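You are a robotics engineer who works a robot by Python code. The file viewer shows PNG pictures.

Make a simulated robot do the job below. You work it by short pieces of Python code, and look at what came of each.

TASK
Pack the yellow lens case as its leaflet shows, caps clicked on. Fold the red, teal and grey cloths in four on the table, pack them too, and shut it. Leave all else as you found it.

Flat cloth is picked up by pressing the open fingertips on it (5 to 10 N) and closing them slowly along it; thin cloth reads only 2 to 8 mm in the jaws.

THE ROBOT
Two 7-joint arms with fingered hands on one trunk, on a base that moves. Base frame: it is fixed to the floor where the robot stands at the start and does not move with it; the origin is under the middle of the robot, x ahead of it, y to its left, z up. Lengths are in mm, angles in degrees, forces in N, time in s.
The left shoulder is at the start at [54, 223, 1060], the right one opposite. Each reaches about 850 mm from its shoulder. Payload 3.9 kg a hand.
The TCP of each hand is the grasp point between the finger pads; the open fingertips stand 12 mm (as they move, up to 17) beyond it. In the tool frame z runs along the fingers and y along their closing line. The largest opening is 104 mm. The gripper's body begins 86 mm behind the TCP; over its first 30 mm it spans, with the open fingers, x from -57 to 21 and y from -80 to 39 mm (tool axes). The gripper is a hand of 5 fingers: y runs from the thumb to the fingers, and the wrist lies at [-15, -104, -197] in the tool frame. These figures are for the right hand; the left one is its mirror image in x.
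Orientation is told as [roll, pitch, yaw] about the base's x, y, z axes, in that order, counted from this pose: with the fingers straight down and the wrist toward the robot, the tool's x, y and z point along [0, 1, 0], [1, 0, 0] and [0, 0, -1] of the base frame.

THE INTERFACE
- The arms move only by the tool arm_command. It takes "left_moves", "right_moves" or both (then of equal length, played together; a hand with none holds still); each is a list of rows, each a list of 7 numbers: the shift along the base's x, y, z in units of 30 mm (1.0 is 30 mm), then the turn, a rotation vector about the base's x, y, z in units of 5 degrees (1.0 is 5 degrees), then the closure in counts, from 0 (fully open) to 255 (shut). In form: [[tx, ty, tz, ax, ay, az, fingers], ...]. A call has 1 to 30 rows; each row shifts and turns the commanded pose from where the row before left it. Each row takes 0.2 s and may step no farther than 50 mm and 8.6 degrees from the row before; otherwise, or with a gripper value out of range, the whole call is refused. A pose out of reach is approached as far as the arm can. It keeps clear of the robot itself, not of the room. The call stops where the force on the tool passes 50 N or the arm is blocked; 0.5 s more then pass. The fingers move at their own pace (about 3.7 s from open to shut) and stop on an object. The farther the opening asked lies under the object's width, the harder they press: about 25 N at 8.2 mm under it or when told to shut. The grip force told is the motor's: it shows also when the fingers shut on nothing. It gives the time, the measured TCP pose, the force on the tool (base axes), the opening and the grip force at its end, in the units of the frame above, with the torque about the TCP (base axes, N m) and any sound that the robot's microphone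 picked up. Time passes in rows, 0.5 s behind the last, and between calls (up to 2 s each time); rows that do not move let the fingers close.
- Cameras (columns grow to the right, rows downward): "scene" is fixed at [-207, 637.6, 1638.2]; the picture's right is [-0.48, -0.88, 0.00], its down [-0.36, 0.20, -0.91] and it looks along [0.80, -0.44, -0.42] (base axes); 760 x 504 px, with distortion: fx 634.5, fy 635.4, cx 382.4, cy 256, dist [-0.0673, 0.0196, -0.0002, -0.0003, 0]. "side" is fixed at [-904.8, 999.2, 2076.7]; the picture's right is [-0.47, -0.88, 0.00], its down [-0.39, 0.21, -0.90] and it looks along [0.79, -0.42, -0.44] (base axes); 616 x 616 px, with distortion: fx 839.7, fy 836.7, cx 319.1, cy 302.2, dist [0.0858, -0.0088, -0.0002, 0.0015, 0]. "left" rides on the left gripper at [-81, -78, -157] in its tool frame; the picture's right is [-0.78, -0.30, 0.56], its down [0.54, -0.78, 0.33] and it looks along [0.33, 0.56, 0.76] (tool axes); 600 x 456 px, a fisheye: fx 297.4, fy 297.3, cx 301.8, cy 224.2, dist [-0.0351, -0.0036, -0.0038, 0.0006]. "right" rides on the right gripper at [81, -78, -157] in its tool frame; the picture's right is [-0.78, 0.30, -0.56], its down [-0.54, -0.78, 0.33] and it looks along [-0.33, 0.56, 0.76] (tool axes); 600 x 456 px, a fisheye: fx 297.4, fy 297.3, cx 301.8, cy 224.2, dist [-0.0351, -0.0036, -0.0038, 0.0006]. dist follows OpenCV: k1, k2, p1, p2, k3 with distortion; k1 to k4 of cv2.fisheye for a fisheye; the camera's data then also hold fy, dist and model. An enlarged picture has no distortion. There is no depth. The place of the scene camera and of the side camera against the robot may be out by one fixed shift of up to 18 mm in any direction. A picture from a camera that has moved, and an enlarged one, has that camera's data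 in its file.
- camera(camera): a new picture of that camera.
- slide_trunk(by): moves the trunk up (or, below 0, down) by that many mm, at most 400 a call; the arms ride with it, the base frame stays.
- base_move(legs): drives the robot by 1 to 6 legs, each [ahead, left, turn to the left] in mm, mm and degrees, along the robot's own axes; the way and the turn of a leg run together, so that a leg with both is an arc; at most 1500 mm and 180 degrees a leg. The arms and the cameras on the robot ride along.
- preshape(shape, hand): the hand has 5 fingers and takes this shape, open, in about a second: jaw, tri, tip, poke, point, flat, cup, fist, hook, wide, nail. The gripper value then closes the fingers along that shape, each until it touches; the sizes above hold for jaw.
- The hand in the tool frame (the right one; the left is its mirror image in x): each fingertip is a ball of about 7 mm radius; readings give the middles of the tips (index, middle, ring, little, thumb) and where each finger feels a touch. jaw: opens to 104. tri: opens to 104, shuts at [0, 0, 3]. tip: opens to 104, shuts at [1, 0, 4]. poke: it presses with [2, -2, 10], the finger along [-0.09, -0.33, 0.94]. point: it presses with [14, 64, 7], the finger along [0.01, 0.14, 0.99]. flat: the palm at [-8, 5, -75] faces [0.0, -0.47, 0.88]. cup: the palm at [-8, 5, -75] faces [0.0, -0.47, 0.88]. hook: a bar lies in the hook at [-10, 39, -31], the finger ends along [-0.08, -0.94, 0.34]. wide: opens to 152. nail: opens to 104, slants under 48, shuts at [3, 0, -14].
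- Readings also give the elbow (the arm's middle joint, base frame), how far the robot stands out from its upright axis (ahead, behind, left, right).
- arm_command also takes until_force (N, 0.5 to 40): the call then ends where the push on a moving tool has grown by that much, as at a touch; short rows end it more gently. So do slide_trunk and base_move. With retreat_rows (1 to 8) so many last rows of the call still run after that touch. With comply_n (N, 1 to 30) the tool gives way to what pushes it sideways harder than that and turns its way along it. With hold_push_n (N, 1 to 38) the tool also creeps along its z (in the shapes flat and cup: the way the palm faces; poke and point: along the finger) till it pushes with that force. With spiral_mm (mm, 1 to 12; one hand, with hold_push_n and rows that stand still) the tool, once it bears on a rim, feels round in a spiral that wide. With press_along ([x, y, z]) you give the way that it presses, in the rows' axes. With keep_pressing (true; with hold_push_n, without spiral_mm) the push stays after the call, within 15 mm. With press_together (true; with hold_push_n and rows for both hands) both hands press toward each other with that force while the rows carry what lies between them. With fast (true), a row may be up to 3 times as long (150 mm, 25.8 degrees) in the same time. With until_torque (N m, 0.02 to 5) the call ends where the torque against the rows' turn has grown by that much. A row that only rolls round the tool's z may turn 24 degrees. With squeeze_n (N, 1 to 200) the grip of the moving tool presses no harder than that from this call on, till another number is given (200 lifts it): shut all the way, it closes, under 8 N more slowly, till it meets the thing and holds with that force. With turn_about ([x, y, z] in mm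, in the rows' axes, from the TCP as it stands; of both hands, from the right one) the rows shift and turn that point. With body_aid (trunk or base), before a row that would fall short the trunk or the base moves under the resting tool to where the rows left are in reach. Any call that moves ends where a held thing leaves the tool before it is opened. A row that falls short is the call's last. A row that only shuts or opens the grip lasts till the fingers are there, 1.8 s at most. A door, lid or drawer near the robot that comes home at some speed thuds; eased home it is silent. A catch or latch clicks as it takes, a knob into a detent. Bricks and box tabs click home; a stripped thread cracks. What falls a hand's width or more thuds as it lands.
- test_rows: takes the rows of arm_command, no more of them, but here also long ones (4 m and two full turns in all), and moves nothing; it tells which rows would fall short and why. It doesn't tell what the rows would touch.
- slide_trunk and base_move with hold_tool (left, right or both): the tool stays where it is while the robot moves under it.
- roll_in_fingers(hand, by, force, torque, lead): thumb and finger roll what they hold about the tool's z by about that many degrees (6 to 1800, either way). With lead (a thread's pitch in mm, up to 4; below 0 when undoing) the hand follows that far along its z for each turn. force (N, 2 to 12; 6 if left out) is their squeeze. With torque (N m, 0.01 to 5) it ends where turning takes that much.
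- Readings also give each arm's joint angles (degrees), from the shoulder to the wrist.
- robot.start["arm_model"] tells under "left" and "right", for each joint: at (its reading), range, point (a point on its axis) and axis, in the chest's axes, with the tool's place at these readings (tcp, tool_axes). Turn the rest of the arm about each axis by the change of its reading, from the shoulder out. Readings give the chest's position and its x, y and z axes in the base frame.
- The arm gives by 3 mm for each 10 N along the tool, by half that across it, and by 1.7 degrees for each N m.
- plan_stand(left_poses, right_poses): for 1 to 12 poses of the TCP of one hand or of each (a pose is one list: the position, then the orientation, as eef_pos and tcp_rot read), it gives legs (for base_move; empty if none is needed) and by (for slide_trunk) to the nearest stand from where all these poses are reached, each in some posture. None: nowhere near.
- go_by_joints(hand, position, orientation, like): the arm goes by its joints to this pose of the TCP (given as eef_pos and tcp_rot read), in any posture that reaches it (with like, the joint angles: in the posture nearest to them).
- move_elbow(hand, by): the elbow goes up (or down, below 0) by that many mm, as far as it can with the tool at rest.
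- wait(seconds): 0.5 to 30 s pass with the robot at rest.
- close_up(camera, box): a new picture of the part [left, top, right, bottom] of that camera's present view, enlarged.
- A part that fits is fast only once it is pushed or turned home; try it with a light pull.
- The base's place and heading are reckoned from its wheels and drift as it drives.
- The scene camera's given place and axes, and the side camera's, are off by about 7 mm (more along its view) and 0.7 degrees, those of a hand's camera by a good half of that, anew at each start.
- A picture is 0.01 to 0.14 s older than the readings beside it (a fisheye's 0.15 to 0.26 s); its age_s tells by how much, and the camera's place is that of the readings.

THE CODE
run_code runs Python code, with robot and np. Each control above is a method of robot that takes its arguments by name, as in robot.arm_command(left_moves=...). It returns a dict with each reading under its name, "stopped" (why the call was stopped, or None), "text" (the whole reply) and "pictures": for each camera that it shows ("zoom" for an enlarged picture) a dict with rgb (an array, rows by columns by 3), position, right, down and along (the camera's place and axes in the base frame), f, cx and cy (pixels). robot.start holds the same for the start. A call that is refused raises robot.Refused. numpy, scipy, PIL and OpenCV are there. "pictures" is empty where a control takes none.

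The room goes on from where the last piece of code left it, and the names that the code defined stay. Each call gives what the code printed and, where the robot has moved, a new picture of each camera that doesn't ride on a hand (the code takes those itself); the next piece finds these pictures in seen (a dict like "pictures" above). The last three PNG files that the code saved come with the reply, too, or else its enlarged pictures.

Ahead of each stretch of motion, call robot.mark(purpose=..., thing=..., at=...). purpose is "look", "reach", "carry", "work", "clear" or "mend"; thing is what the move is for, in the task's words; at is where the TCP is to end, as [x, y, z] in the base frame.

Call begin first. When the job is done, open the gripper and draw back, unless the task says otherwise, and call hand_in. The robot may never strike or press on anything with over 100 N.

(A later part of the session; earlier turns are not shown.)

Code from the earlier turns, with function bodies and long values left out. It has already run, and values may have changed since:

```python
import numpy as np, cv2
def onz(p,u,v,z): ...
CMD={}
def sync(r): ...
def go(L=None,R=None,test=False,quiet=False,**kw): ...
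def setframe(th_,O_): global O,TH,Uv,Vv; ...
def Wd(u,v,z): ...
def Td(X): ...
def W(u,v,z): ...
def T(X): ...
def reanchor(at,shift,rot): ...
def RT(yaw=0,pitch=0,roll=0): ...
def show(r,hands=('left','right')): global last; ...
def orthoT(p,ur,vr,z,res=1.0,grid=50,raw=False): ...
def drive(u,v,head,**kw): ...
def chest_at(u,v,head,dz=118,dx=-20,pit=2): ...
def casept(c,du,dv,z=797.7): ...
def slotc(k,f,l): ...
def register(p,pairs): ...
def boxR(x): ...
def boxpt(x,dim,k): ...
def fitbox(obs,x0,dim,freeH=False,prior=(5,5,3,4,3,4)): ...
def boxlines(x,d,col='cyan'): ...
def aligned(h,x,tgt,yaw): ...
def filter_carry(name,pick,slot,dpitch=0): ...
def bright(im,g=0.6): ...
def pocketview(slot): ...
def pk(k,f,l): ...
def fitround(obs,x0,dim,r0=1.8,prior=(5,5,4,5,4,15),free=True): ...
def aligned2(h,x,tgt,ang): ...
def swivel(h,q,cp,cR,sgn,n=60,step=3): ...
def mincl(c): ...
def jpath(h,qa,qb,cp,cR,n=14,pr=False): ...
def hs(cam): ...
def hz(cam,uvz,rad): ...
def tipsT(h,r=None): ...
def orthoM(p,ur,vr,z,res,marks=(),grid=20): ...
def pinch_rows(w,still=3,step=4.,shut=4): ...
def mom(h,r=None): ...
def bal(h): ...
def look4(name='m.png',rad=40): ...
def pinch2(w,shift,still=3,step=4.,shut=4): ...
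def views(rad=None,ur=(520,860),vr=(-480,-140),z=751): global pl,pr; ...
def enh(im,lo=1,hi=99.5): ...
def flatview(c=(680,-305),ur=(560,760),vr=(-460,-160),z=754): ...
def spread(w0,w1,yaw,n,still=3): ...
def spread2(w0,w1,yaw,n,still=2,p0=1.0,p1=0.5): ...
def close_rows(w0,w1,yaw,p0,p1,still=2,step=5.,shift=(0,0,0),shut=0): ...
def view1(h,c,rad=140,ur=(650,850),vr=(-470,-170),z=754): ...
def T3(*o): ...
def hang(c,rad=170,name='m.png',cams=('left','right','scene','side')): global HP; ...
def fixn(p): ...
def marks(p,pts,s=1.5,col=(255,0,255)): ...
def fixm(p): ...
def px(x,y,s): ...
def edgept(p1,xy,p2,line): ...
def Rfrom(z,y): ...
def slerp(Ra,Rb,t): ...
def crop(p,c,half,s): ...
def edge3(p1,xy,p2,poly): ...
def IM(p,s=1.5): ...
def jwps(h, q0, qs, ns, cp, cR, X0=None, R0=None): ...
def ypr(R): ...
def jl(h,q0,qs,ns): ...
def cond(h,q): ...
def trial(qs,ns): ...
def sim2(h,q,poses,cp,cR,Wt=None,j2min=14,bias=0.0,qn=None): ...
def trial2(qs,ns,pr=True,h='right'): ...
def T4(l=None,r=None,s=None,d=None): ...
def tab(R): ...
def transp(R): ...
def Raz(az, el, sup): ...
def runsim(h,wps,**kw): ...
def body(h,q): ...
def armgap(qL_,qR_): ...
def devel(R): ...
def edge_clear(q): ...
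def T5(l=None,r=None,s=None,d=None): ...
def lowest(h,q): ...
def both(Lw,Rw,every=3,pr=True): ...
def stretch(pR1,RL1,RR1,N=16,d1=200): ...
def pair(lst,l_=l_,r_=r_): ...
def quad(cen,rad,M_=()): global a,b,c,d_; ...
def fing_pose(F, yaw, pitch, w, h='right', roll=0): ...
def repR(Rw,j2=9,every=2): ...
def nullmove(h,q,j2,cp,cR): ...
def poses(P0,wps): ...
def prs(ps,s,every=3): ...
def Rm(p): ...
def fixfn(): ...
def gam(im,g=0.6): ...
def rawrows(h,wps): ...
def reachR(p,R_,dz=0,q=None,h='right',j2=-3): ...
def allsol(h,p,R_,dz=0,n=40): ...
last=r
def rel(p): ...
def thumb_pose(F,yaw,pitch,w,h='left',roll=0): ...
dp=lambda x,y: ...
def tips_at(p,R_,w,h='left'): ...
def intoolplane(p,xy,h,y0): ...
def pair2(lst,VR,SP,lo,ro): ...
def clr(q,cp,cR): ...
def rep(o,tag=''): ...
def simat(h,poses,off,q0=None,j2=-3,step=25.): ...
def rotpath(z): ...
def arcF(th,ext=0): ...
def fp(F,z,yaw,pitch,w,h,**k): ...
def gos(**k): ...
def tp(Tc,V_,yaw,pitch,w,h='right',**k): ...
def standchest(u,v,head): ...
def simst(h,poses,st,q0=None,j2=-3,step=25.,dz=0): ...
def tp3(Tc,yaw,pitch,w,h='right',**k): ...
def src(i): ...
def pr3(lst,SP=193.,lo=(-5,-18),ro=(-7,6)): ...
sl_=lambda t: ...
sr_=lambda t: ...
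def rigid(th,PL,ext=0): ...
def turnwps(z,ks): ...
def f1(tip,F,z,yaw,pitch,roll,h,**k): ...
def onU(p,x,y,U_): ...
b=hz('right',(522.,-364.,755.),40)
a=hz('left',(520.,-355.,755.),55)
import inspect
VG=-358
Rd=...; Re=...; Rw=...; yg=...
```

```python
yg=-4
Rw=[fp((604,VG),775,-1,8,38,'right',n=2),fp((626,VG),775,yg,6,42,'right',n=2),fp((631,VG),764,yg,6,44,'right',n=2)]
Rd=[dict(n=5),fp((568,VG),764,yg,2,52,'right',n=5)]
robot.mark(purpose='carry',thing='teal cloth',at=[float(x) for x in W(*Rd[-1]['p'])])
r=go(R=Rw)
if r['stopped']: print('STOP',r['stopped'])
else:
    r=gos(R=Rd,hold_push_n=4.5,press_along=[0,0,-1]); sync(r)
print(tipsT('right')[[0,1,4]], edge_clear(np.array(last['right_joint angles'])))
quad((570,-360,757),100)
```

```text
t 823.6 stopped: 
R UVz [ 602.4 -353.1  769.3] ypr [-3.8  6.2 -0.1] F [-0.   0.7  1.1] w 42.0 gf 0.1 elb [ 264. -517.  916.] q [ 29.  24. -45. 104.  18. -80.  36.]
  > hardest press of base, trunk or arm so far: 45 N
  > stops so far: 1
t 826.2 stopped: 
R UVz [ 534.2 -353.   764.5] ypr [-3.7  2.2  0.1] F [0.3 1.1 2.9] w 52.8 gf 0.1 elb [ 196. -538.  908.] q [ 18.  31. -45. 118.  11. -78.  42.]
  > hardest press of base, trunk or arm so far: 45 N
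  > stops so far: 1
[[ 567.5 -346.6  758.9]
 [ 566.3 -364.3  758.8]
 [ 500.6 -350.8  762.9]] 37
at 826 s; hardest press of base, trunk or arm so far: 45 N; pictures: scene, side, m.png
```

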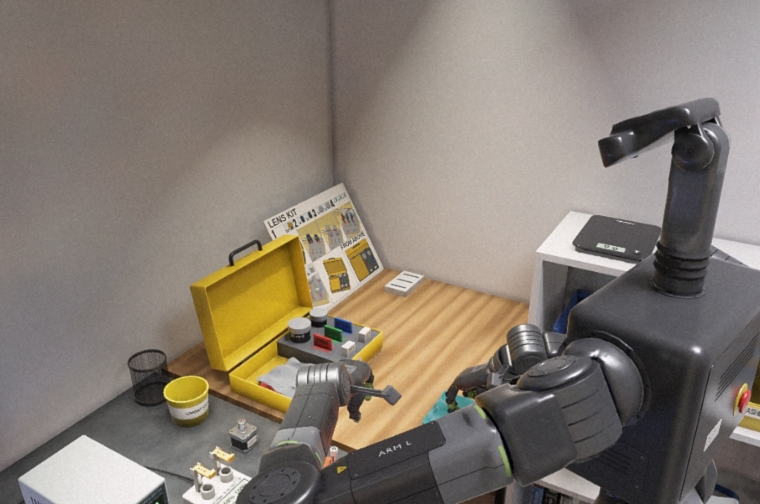

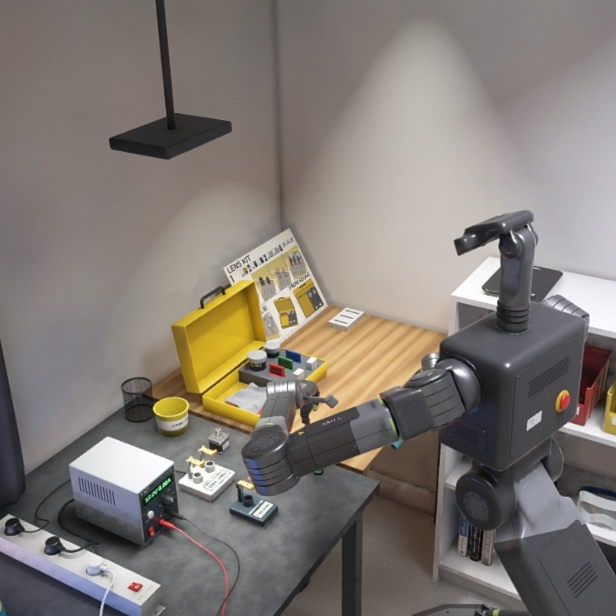

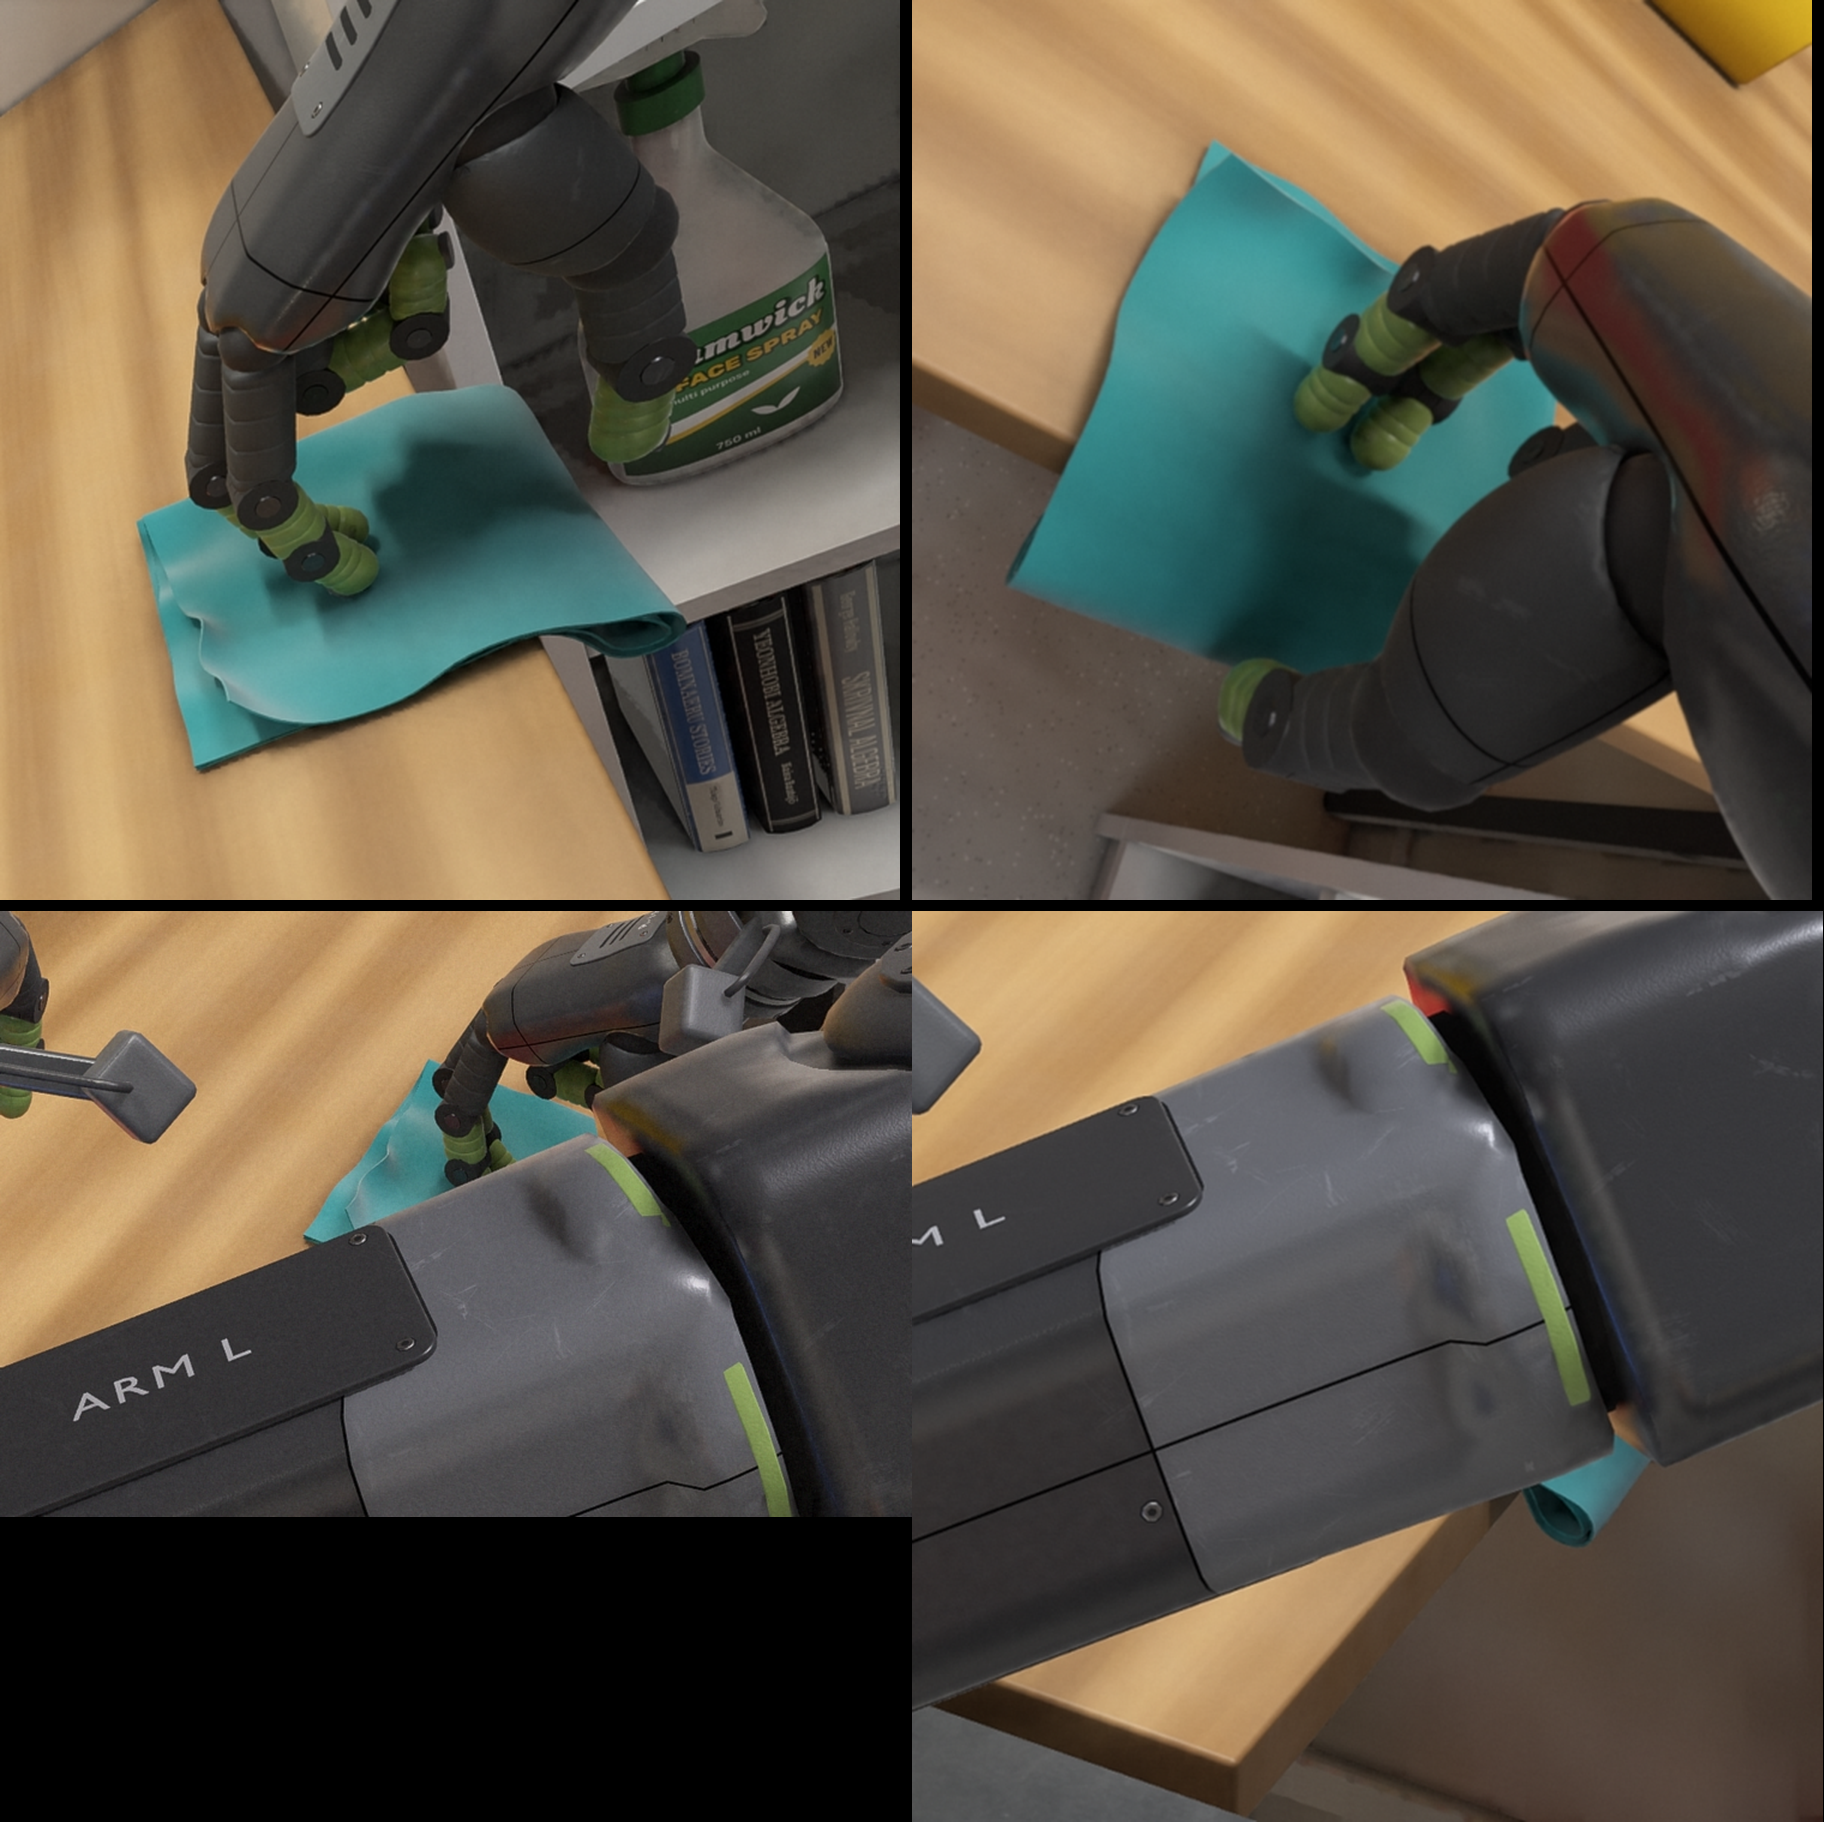

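```python
print('fold left tip',T5(l=(686,624),r=(1008,580),d=(1583,1545)),T5(l=(686,624),r=(1008,580)))
print('far left bottom',T5(l=(198,769),r=(1215,141),s=(305,1239)))
print('far right',T5(l=(138,523),s=(431,1060)))
print('fold right', T(onz(a,*px(503,388,1.5),750)))
for y2 in (-4,2):
    Rw=[fp((560,VG),773,-4,-4,58,'right',n=2),fp((545,VG),772,(y2-4)/2,-28,58,'right',n=4),fp((541,VG),763,y2,-48,58,'right',n=4)]
    _=repR(Rw,j2=-3,every=2)
```

```text
fold left tip (array([ 507.8, -304.7,  735.3]), [1.1, 3.5, 3.1]) (array([ 509. , -302.4,  740.1]), [1.2, 1.2])
far left bottom (array([ 621.7, -299.6,  753.7]), [1.9, 3.1, 4.2])
far right (array([ 630.5, -439.7,  744.2]), [0.5, 0.5])
fold right [ 517.2 -410.7  750. ]
1 [ 524 -353  774] q [ 13  34 -45 123   4 -74  45] elb [ 170 -543  908] shelf 32 err 0.00 gap 215
3 [ 518 -353  767] q [  4  36 -45 124 -13 -60  52] elb [ 122 -541  907] shelf 34 err 0.00 gap 231
5 [ 512 -353  759] q [ -7  35 -42 121 -36 -45  63] elb [  75 -524  905] shelf 51 err 0.00 gap 247
7 [ 513 -353  749] q [-15  29 -36 114 -61 -32  79] elb [  42 -487  896] shelf 88 err 0.00 gap 252
9 [ 514 -354  739] q [-16  27 -36 105 -97 -30 112] elb [  37 -472  892] shelf 103 err 0.00 gap 257
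1 [ 524 -353  774] q [ 13  34 -45 123   4 -74  45] elb [ 170 -543  908] shelf 32 err 0.00 gap 215
3 [ 518 -354  767] q [  4  37 -45 124 -12 -58  51] elb [ 122 -546  910] shelf 29 err 0.00 gap 232
5 [ 511 -355  759] q [ -7  36 -41 121 -33 -41  61] elb [  73 -532  910] shelf 43 err 0.00 gap 249
7 [ 513 -356  749] q [-16  30 -32 114 -57 -24  75] elb [  36 -489  900] shelf 86 err 0.00 gap 254
9 [ 514 -356  739] q [ -18   28  -31  105 -107  -22  123] elb [  31 -477  897] shelf 98 err 0.00 gap 260
at 826 s; hardest press of base, trunk or arm so far: 45 N; pictures: none, as the robot has not moved
```

```python
VG=-356
Rd=[dict(n=2),fp((554,VG),759.5,-5,-2,56,'right',n=3)]
Rw=[fp((552,VG),771,-6,-10,62,'right',n=2),fp((545,VG),771,-6,-30,62,'right',n=4),fp((541,VG),763,-4,-48,58,'right',n=4)]
_=repR(Rd+Rw,j2=-3,every=3)
robot.mark(purpose='carry',thing='teal cloth',at=[float(x) for x in W(*Rd[-1]['p'])])
r=gos(R=Rd,hold_push_n=4.5,press_along=[0,0,-1]); sync(r)
robot.mark(purpose='reach',thing='teal cloth',at=[float(x) for x in W(*Rw[-1]['p'])])
r=go(R=Rw)
print(tipsT('right')[[0,1,4]], edge_clear(np.array(last['right_joint angles'])))
quad((540,-360,750),90)
```

```text
2 [ 529 -352  764] q [ 16  32 -45 119   9 -77  43] elb [ 187 -538  907] shelf 37 err 0.00 gap 199
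5 [ 517 -350  765] q [ 10  33 -46 123  -1 -72  47] elb [ 156 -538  904] shelf 37 err 0.00 gap 220
8 [ 512 -350  762] q [  0  35 -46 123 -23 -57  57] elb [ 106 -532  903] shelf 43 err 0.00 gap 235
11 [ 511 -350  751] q [-11  32 -42 117 -53 -40  75] elb [  59 -505  899] shelf 70 err 0.00 gap 249
14 [ 514 -352  739] q [-14  29 -40 105 -94 -34 111] elb [  46 -488  895] shelf 87 err 0.00 gap 256
t 827.8 stopped: 
R UVz [ 519.2 -350.6  762.3] ypr [-5.1 -1.9  0.1] F [0.9 0.6 2.5] w 57.4 gf 0.1 elb [ 170. -539.  905.] q [ 13.  33. -46. 122.   4. -75.  45.]
  > hardest press of base, trunk or arm so far: 45 N
  > stops so far: 1
t 831.2 stopped: 
R UVz [ 514.6 -351.6  738.1] ypr [ -3.8 -48.   -0.4] F [-0.1  0.6  0.9] w 57.7 gf 0.0 elb [  46. -484.  895.] q [-14.  29. -40. 105. -95. -34. 111.]
  > hardest press of base, trunk or arm so far: 45 N
  > stops so far: 1
[[ 542.4 -344.6  762.4]
 [ 540.4 -362.7  762.2]
 [ 493.3 -349.9  709.2]] 91
at 831 s; hardest press of base, trunk or arm so far: 45 N; pictures: scene, side, m.png
```

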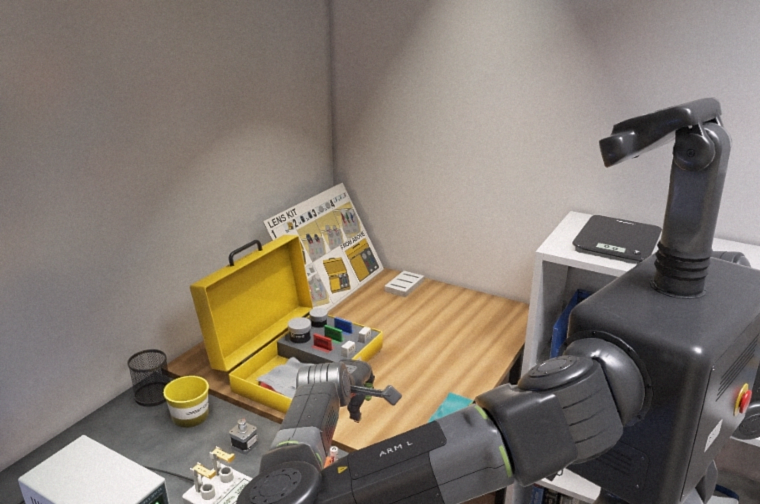

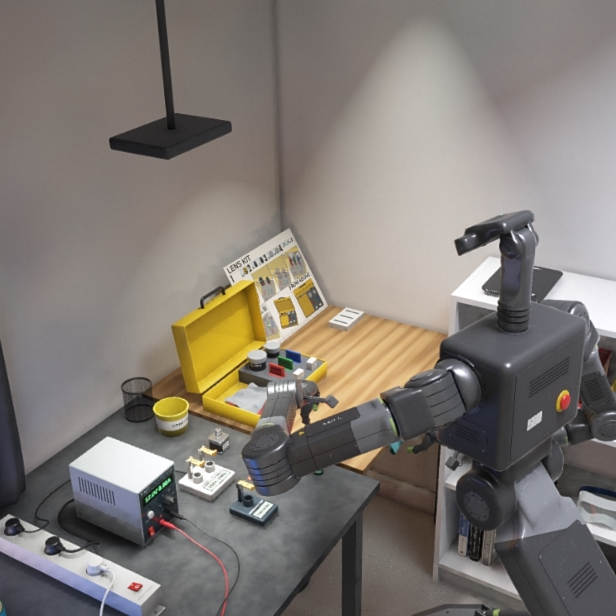

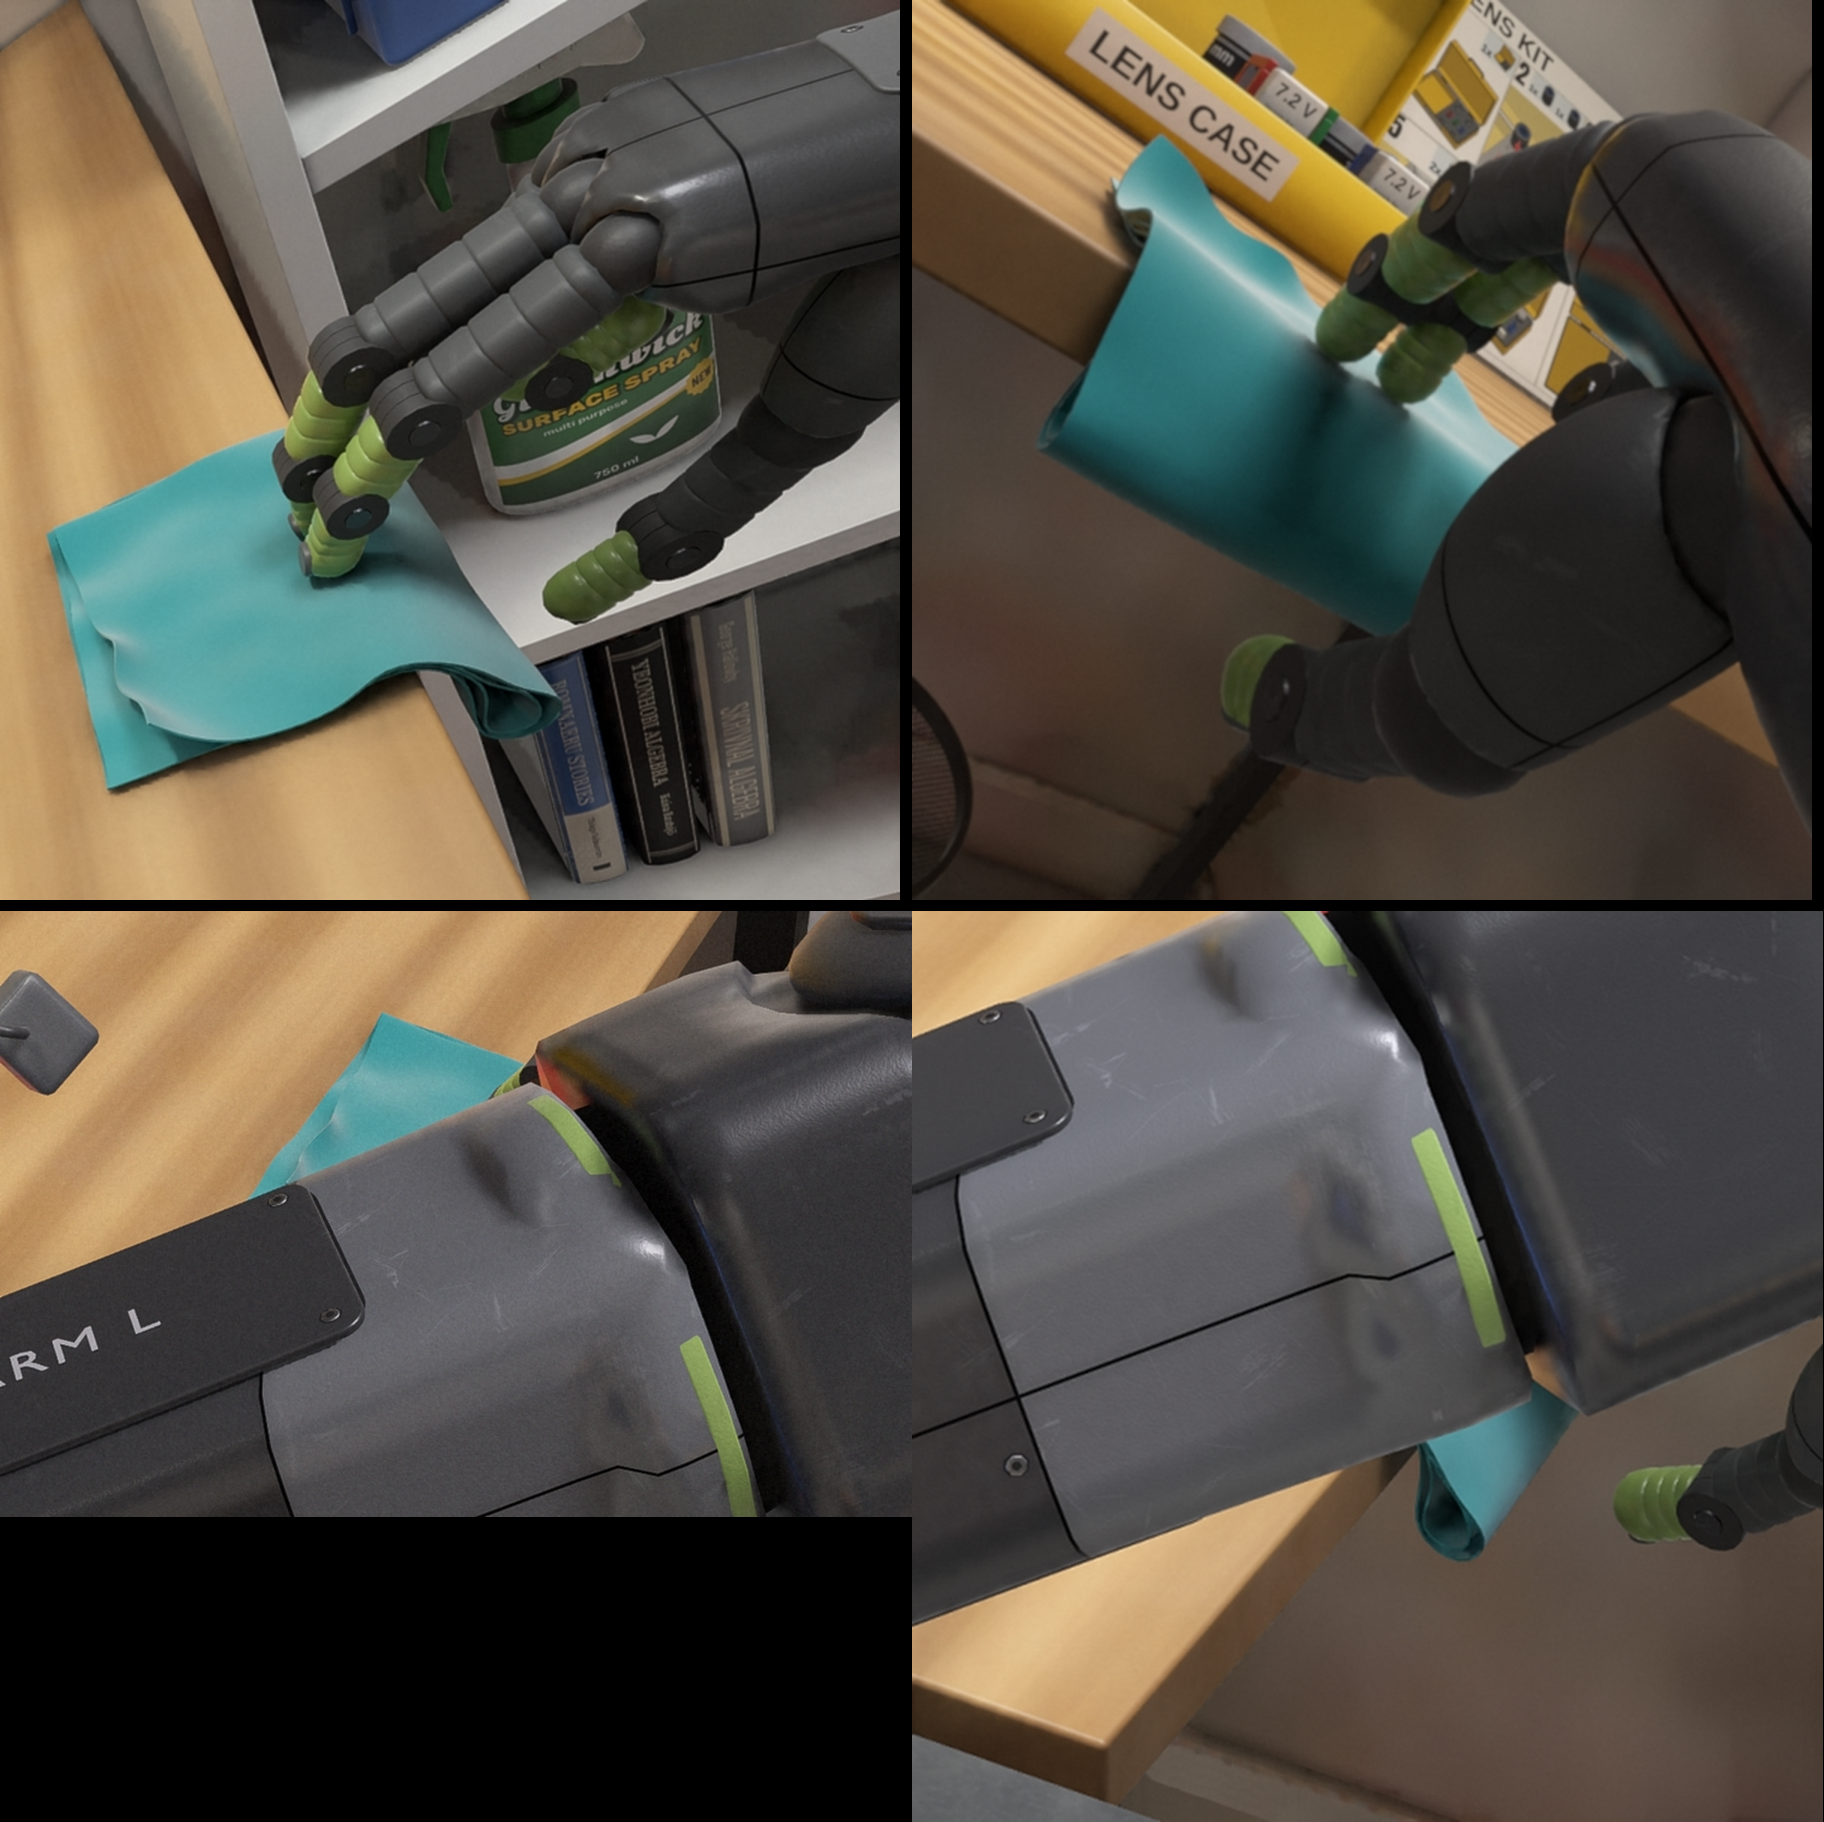

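```python
print('fold left tip',T5(l=(557,705),r=(1040,450),d=(1483,1552)),T5(l=(557,705),r=(1040,450)),T5(l=(557,705),d=(1483,1550)),T5(r=(1040,450),d=(1483,1552)))
print('loop bottom',T5(l=(500,738),d=(1430,1540)), T5(l=(500,738),r=(1040,432)))
print('thumb',T5(l=(570,597),r=(1250,665),d=(1640,1497)))
def onV(p,x,y,V):
    X0=T(onz(p,x,y,700)); X1=T(onz(p,x,y,760)); t=(V-X0[1])/(X1[1]-X0[1]); return X0+(X1-X0)*t
for q_ in [(1040,450),(1100,487),(1200,540),(1300,597),(1380,634)]:
    print(q_,[T(onz(b,*px(q_[0]-912,q_[1],1.5),z)).round() for z in (715,725,735)])
print('left-cam outline')
for q_ in [(557,700),(520,650),(480,600),(440,535),(410,485)]:
    print(q_,[T(onz(a,*px(q_[0],q_[1],1.5),z)).round() for z in (715,725,735)])
```

```text
fold left tip (array([ 508.2, -300.4,  723.2]), [3.0, 2.0, 3.6]) (array([ 511. , -299.9,  723.5]), [1.2, 1.2]) (array([ 509.4, -310.2,  714.7]), [0.7, 0.7]) (array([ 502.8, -297. ,  725.9]), [0.0, 0.0])
loop bottom (array([ 522.6, -308.5,  712.5]), [1.6, 1.6]) (array([ 524.1, -300.3,  720.2]), [0.3, 0.3])
thumb (array([ 492.3, -348. ,  712.8]), [2.6, 2.2, 4.2])
(1040, 450) [array([ 530., -304.,  715.]), array([ 505., -298.,  725.]), array([ 480., -291.,  735.])]
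(1100, 487) [array([ 528., -317.,  715.]), array([ 503., -309.,  725.]), array([ 478., -300.,  735.])]
(1200, 540) [array([ 528., -341.,  715.]), array([ 503., -329.,  725.]), array([ 478., -317.,  735.])]
(1300, 597) [array([ 526., -366.,  715.]), array([ 501., -351.,  725.]), array([ 476., -335.,  735.])]
(1380, 634) [array([ 528., -390.,  715.]), array([ 503., -371.,  725.]), array([ 478., -352.,  735.])]
left-cam outline
(557, 700) [array([ 509., -311.,  715.]), array([ 511., -302.,  725.]), array([ 512., -293.,  735.])]
(520, 650) [array([ 511., -333.,  715.]), array([ 512., -323.,  725.]), array([ 514., -313.,  735.])]
(480, 600) [array([ 513., -357.,  715.]), array([ 514., -346.,  725.]), array([ 515., -336.,  735.])]
(440, 535) [array([ 513., -390.,  715.]), array([ 515., -379.,  725.]), array([ 516., -367.,  735.])]
(410, 485) [array([ 513., -419.,  715.]), array([ 515., -406.,  725.]), array([ 516., -394.,  735.])]
at 831 s; hardest press of base, trunk or arm so far: 45 N; pictures: none, as the robot has not moved
```

```python
VT=-353
Rs=[tp3((497,VT,698),-4,-50,82,n=5),tp3((527,VT,698),-4,-52,81,n=3),tp3((526,VT,716),-4,-52,57,n=5),tp3((524,VT,733),-4,-50,35,n=4)]
for w_ in Rs:
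    ww=104*(1-w_['g']/255); print(np.round(w_['p']), 'finger',np.round(np.array(w_['p'])+Td(w_['R']@np.array([-2.5,ww/2+7,4.]))))
_=repR(Rs,j2=-3,every=4)
t=go(R=Rs,test=True)
```

```text
[ 525. -355.  737.] finger [ 559. -360.  771.]
[ 554. -355.  737.] finger [ 586. -360.  772.]
[ 545. -354.  746.] finger [ 570. -359.  771.]
[ 537. -354.  754.] finger [ 556. -358.  770.]
3 [ 523 -354  737] q [-12  28 -40 103 -98 -35 115] elb [  53 -486  892] shelf 89 err 0.00 gap 254
7 [ 554 -355  737] q [  -7   26  -42   98 -101  -35  119] elb [  80 -481  883] shelf 94 err 0.00 gap 241
11 [ 547 -354  744] q [  -9   27  -41  100 -100  -35  117] elb [  72 -483  885] shelf 92 err 0.00 gap 240
15 [ 539 -354  752] q [-11  27 -39 104 -95 -33 112] elb [  61 -481  888] shelf 94 err 0.00 gap 239
16 [ 537 -354  754] q [-12  27 -39 105 -94 -32 110] elb [  58 -481  888] shelf 94 err 0.00 gap 239
17 rows: every row is in reach
right fingertips at the last pose, as now bent (base frame): [[667.0, -8.0, 778.0], [675.0, -24.0, 778.0], [618.0, -72.0, 783.0], [619.0, -85.0, 786.0], [629.0, -38.0, 724.0]]
at 831 s; hardest press of base, trunk or arm so far: 45 N; pictures: scene, side
```

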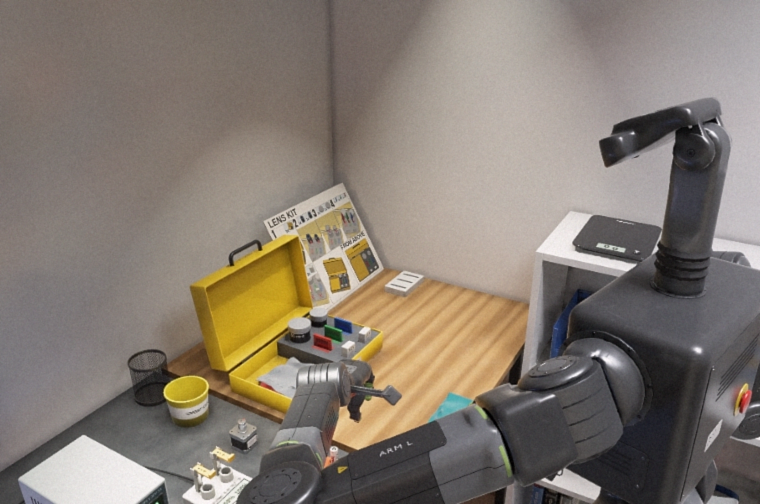

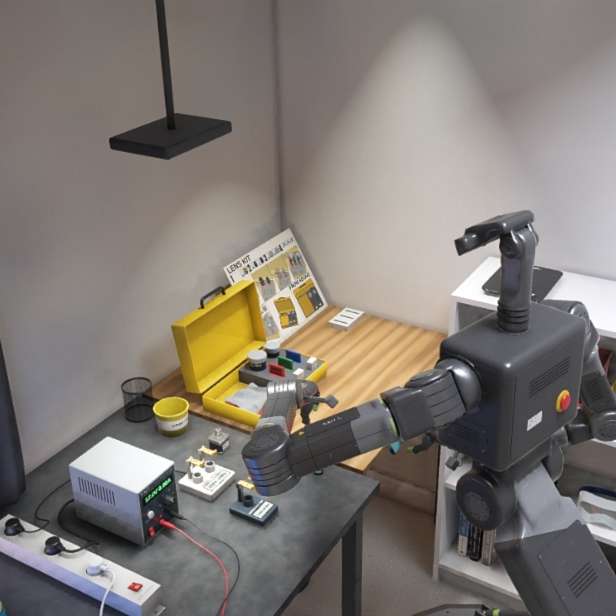

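```python
J=T5(l=(683,545),r=(1275,695),d=(1705,1520)); print(J)
print(T5(l=(570,597),r=(1250,665),d=(1640,1497)))
print('next joint',T5(l=(800,400),r=(1460,720)))
```

```text
(array([ 470.6, -340.5,  721.5]), [1.9, 1.7, 2.7])
(array([ 492.3, -348. ,  712.8]), [2.6, 2.2, 4.2])
next joint (array([ 446.1, -347.8,  744.4]), [2.4, 2.4])
at 831 s; hardest press of base, trunk or arm so far: 45 N; pictures: none, as the robot has not moved
```

```python
Rs=[tp3((498,VT,696),-4,-58,74,n=4),tp3((528,VT,696),-4,-62,72,n=3),tp3((526,VT,716),-4,-60,50,n=4),tp3((523,VT,733),-4,-55,32,n=4)]
for w_ in Rs:
    ww=104*(1-w_['g']/255); print(np.round(w_['p']), 'finger',np.round(np.array(w_['p'])+Td(w_['R']@np.array([-2.5,ww/2+7,4.]))))
s=repR(Rs,j2=-3,every=4)
t=go(R=Rs,test=True)
if 'every row is in reach' in t['text']:
    robot.mark(purpose='reach',thing='teal cloth',at=[float(x) for x in W(*Rs[-1]['p'])])
    r=go(R=Rs)
    print(tipsT('right')[[0,1,4]], edge_clear(np.array(last['right_joint angles'])))
    quad((535,-350,745),80)
```

```text
[ 519. -354.  735.] finger [ 545. -359.  770.]
[ 545. -354.  735.] finger [ 569. -358.  771.]
[ 539. -354.  745.] finger [ 559. -358.  771.]
[ 534. -354.  754.] finger [ 550. -357.  770.]
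3 [ 519 -354  735] q [  -9   30  -47   95 -112  -46  131] elb [  66 -494  892] shelf 81 err 0.00 gap 258
7 [ 544 -354  738] q [  -5   27  -48   90 -115  -48  135] elb [  90 -488  884] shelf 87 err 0.00 gap 245
11 [ 538 -354  747] q [  -8   28  -46   96 -111  -43  129] elb [  76 -490  888] shelf 85 err 0.00 gap 242
14 [ 534 -354  754] q [ -10   29  -42  101 -105  -38  122] elb [  63 -488  890] shelf 87 err 0.00 gap 241
15 rows: every row is in reach
right fingertips at the last pose, as now bent (base frame): [[662.0, -10.0, 780.0], [670.0, -26.0, 780.0], [613.0, -74.0, 779.0], [614.0, -87.0, 782.0], [629.0, -38.0, 722.0]]
t 834.6 stopped: 
R UVz [ 534.3 -353.2  753.1] ypr [ -4.2 -55.2   0.1] F [0.3 0.7 1.1] w 30.1 gf 0.0 elb [  66. -491.  891.] q [ -10.   29.  -43.  101. -105.  -39.  122.]
  > hardest press of base, trunk or arm so far: 45 N
  > stops so far: 1
[[ 551.3 -346.4  769.3]
 [ 549.4 -363.7  769.4]
 [ 523.9 -353.   733. ]] 85
at 835 s; hardest press of base, trunk or arm so far: 45 N; pictures: scene, side, m.png
```

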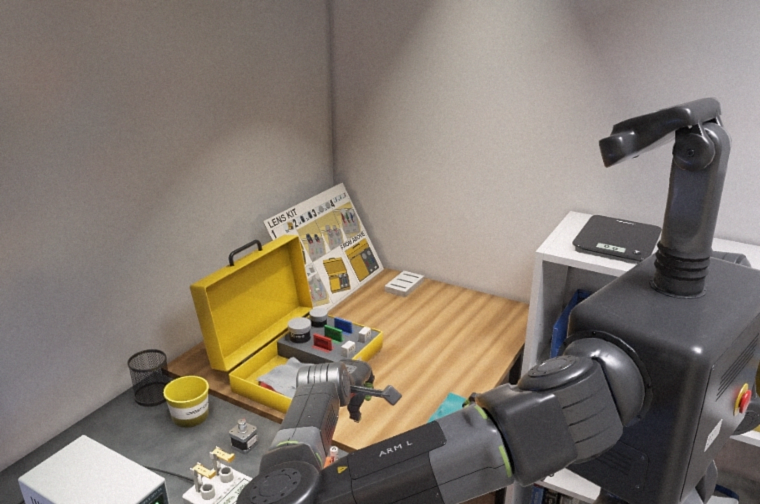

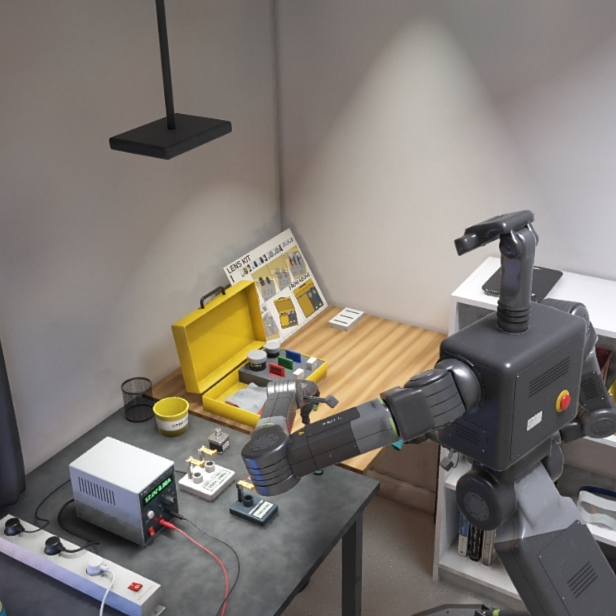

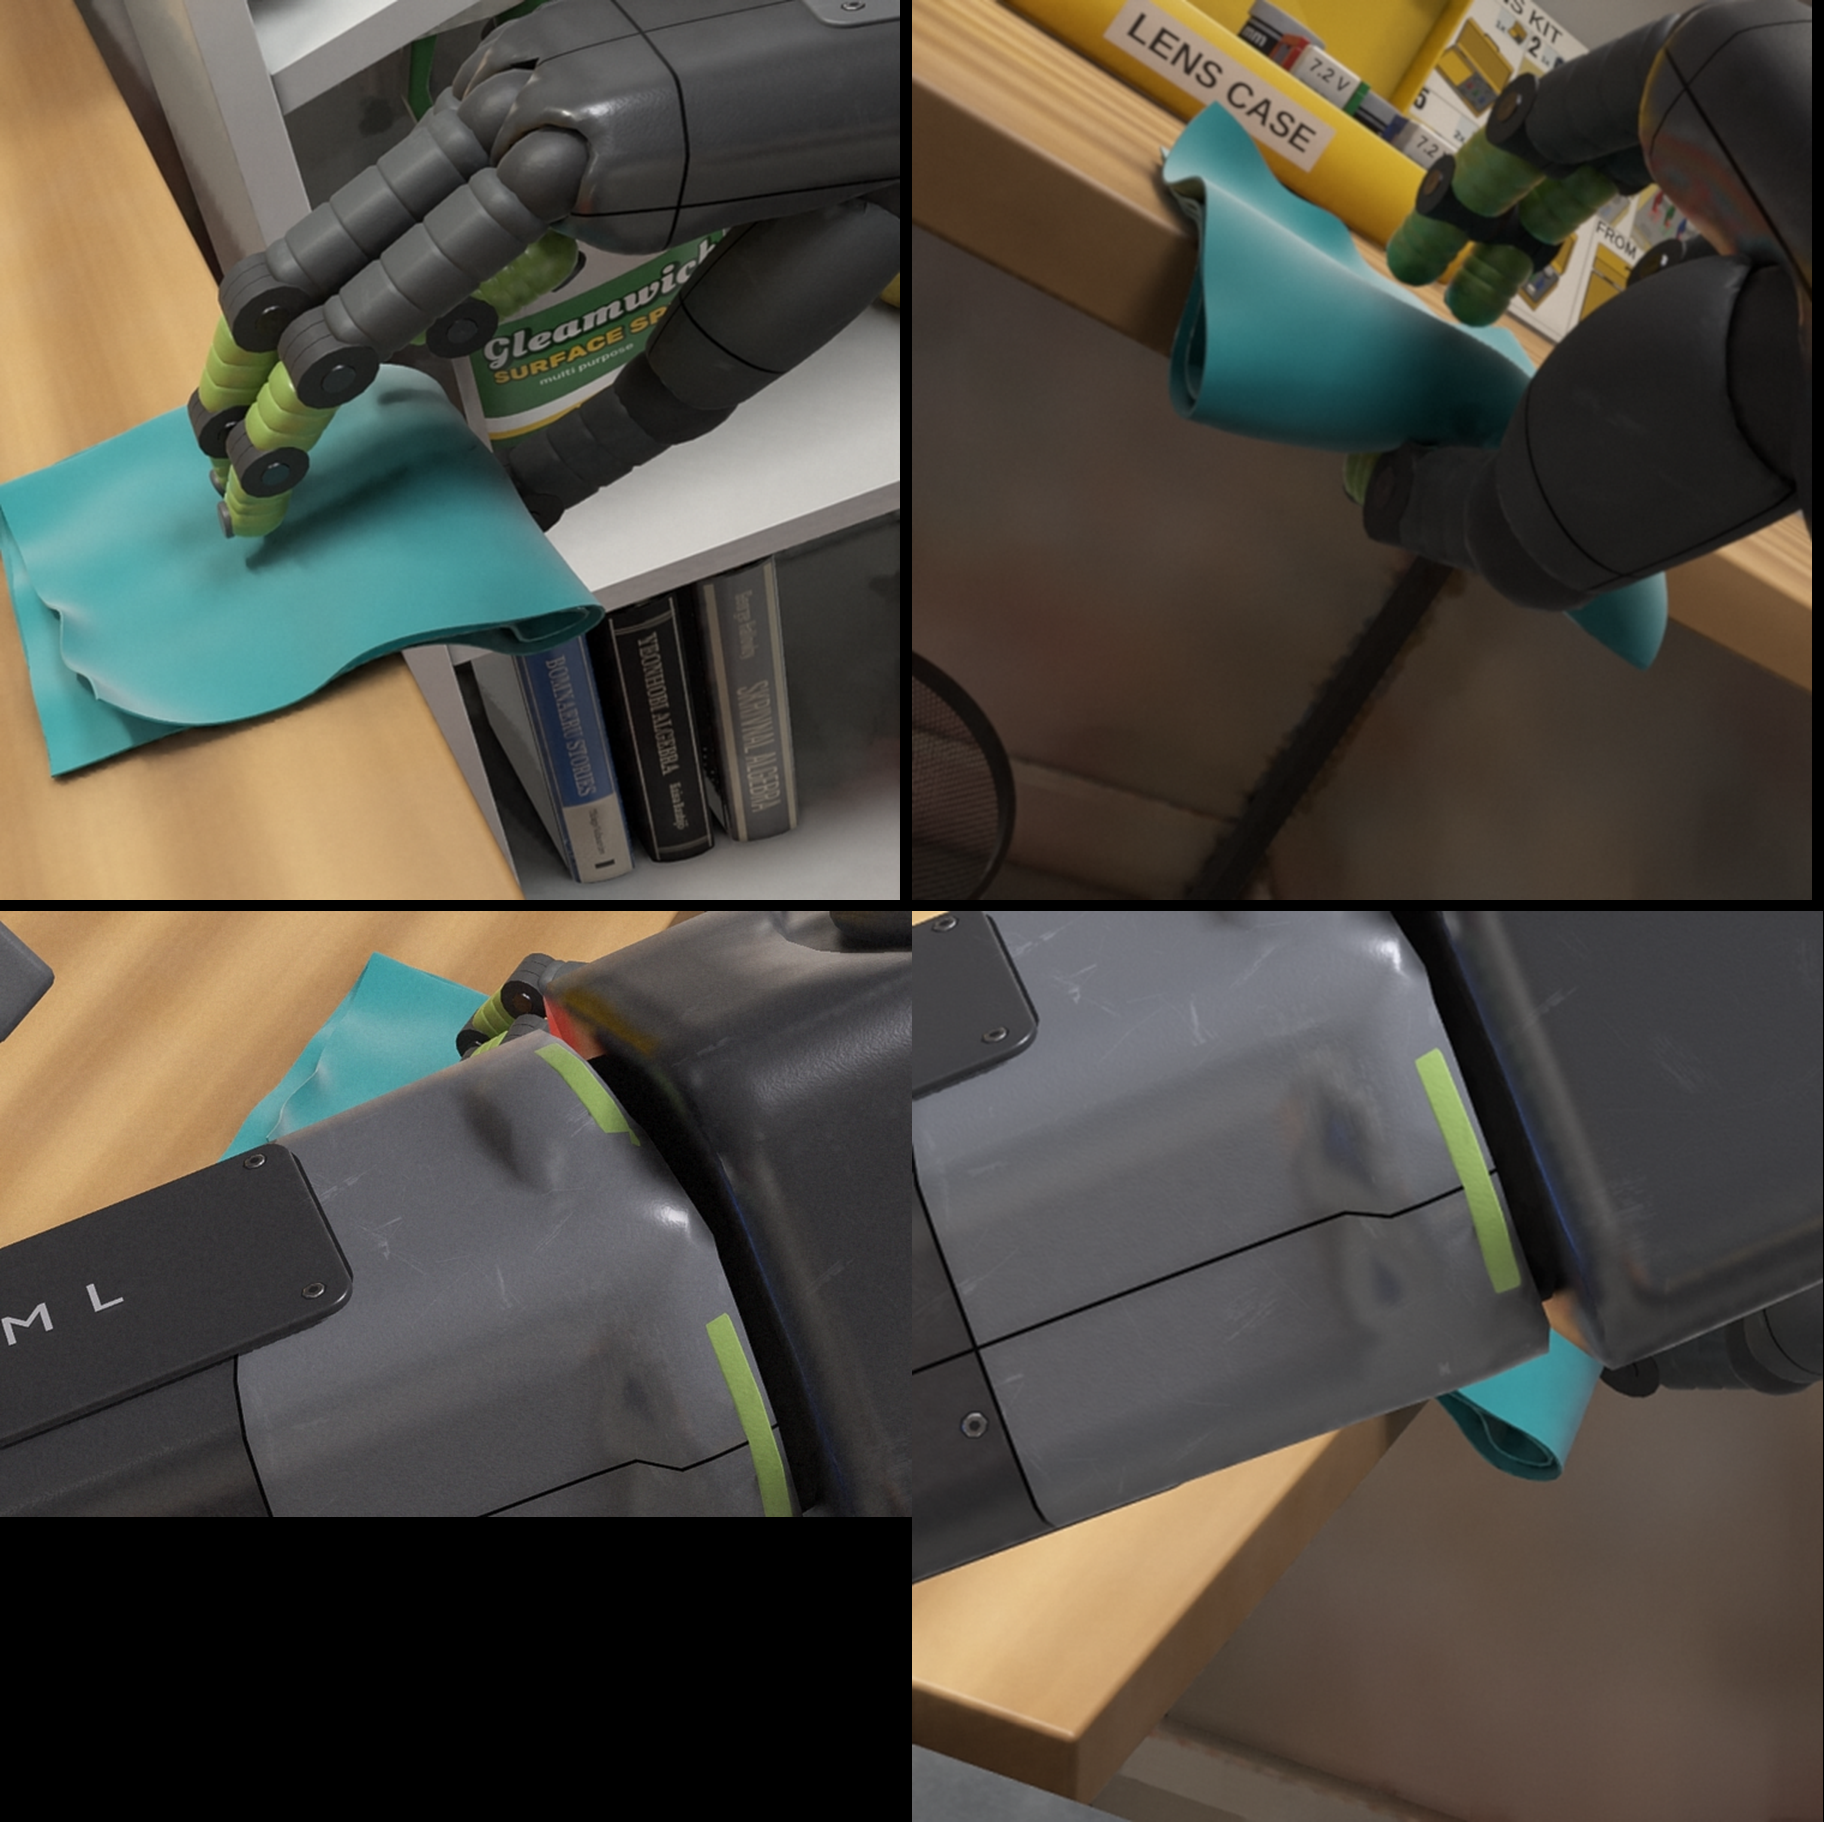

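```python
Rc=[tp3((524,VT,745),-4,-54,15,n=3),tp3((526,VT,752),-4,-52,3,n=3)]
Rc[-1]['g']=255
robot.mark(purpose='work',thing='teal cloth',at=[float(x) for x in W(*Rc[-1]['p'])])
r=gos(R=Rc+[dict(n=1,g=255)],squeeze_n=10)
print(tipsT('right')[[0,1,4]],last['right_fingertips'])
quad((545,-355,755),90)
```

```text
t 836.6 stopped: 
R UVz [ 529.4 -352.6  760.4] ypr [ -4.  -52.2  -0.1] F [0.4 0.5 1.2] w 8.8 gf 10.3 elb [  52. -483.  892.] q [-13.  28. -39. 106. -99. -34. 114.]
  > hardest press of base, trunk or arm so far: 45 N
  > stops so far: 1
[[ 537.8 -345.2  766.4]
 [ 537.1 -362.3  765.8]
 [ 526.3 -350.9  755.5]] [[8.0, 9.6, 2.5], [-9.1, 9.4, 3.3], [-25.0, -5.9, -63.4], [-35.9, -6.1, -69.2], [1.5, -5.9, 0.4]]
at 837 s; hardest press of base, trunk or arm so far: 45 N; pictures: scene, side, m.png
```

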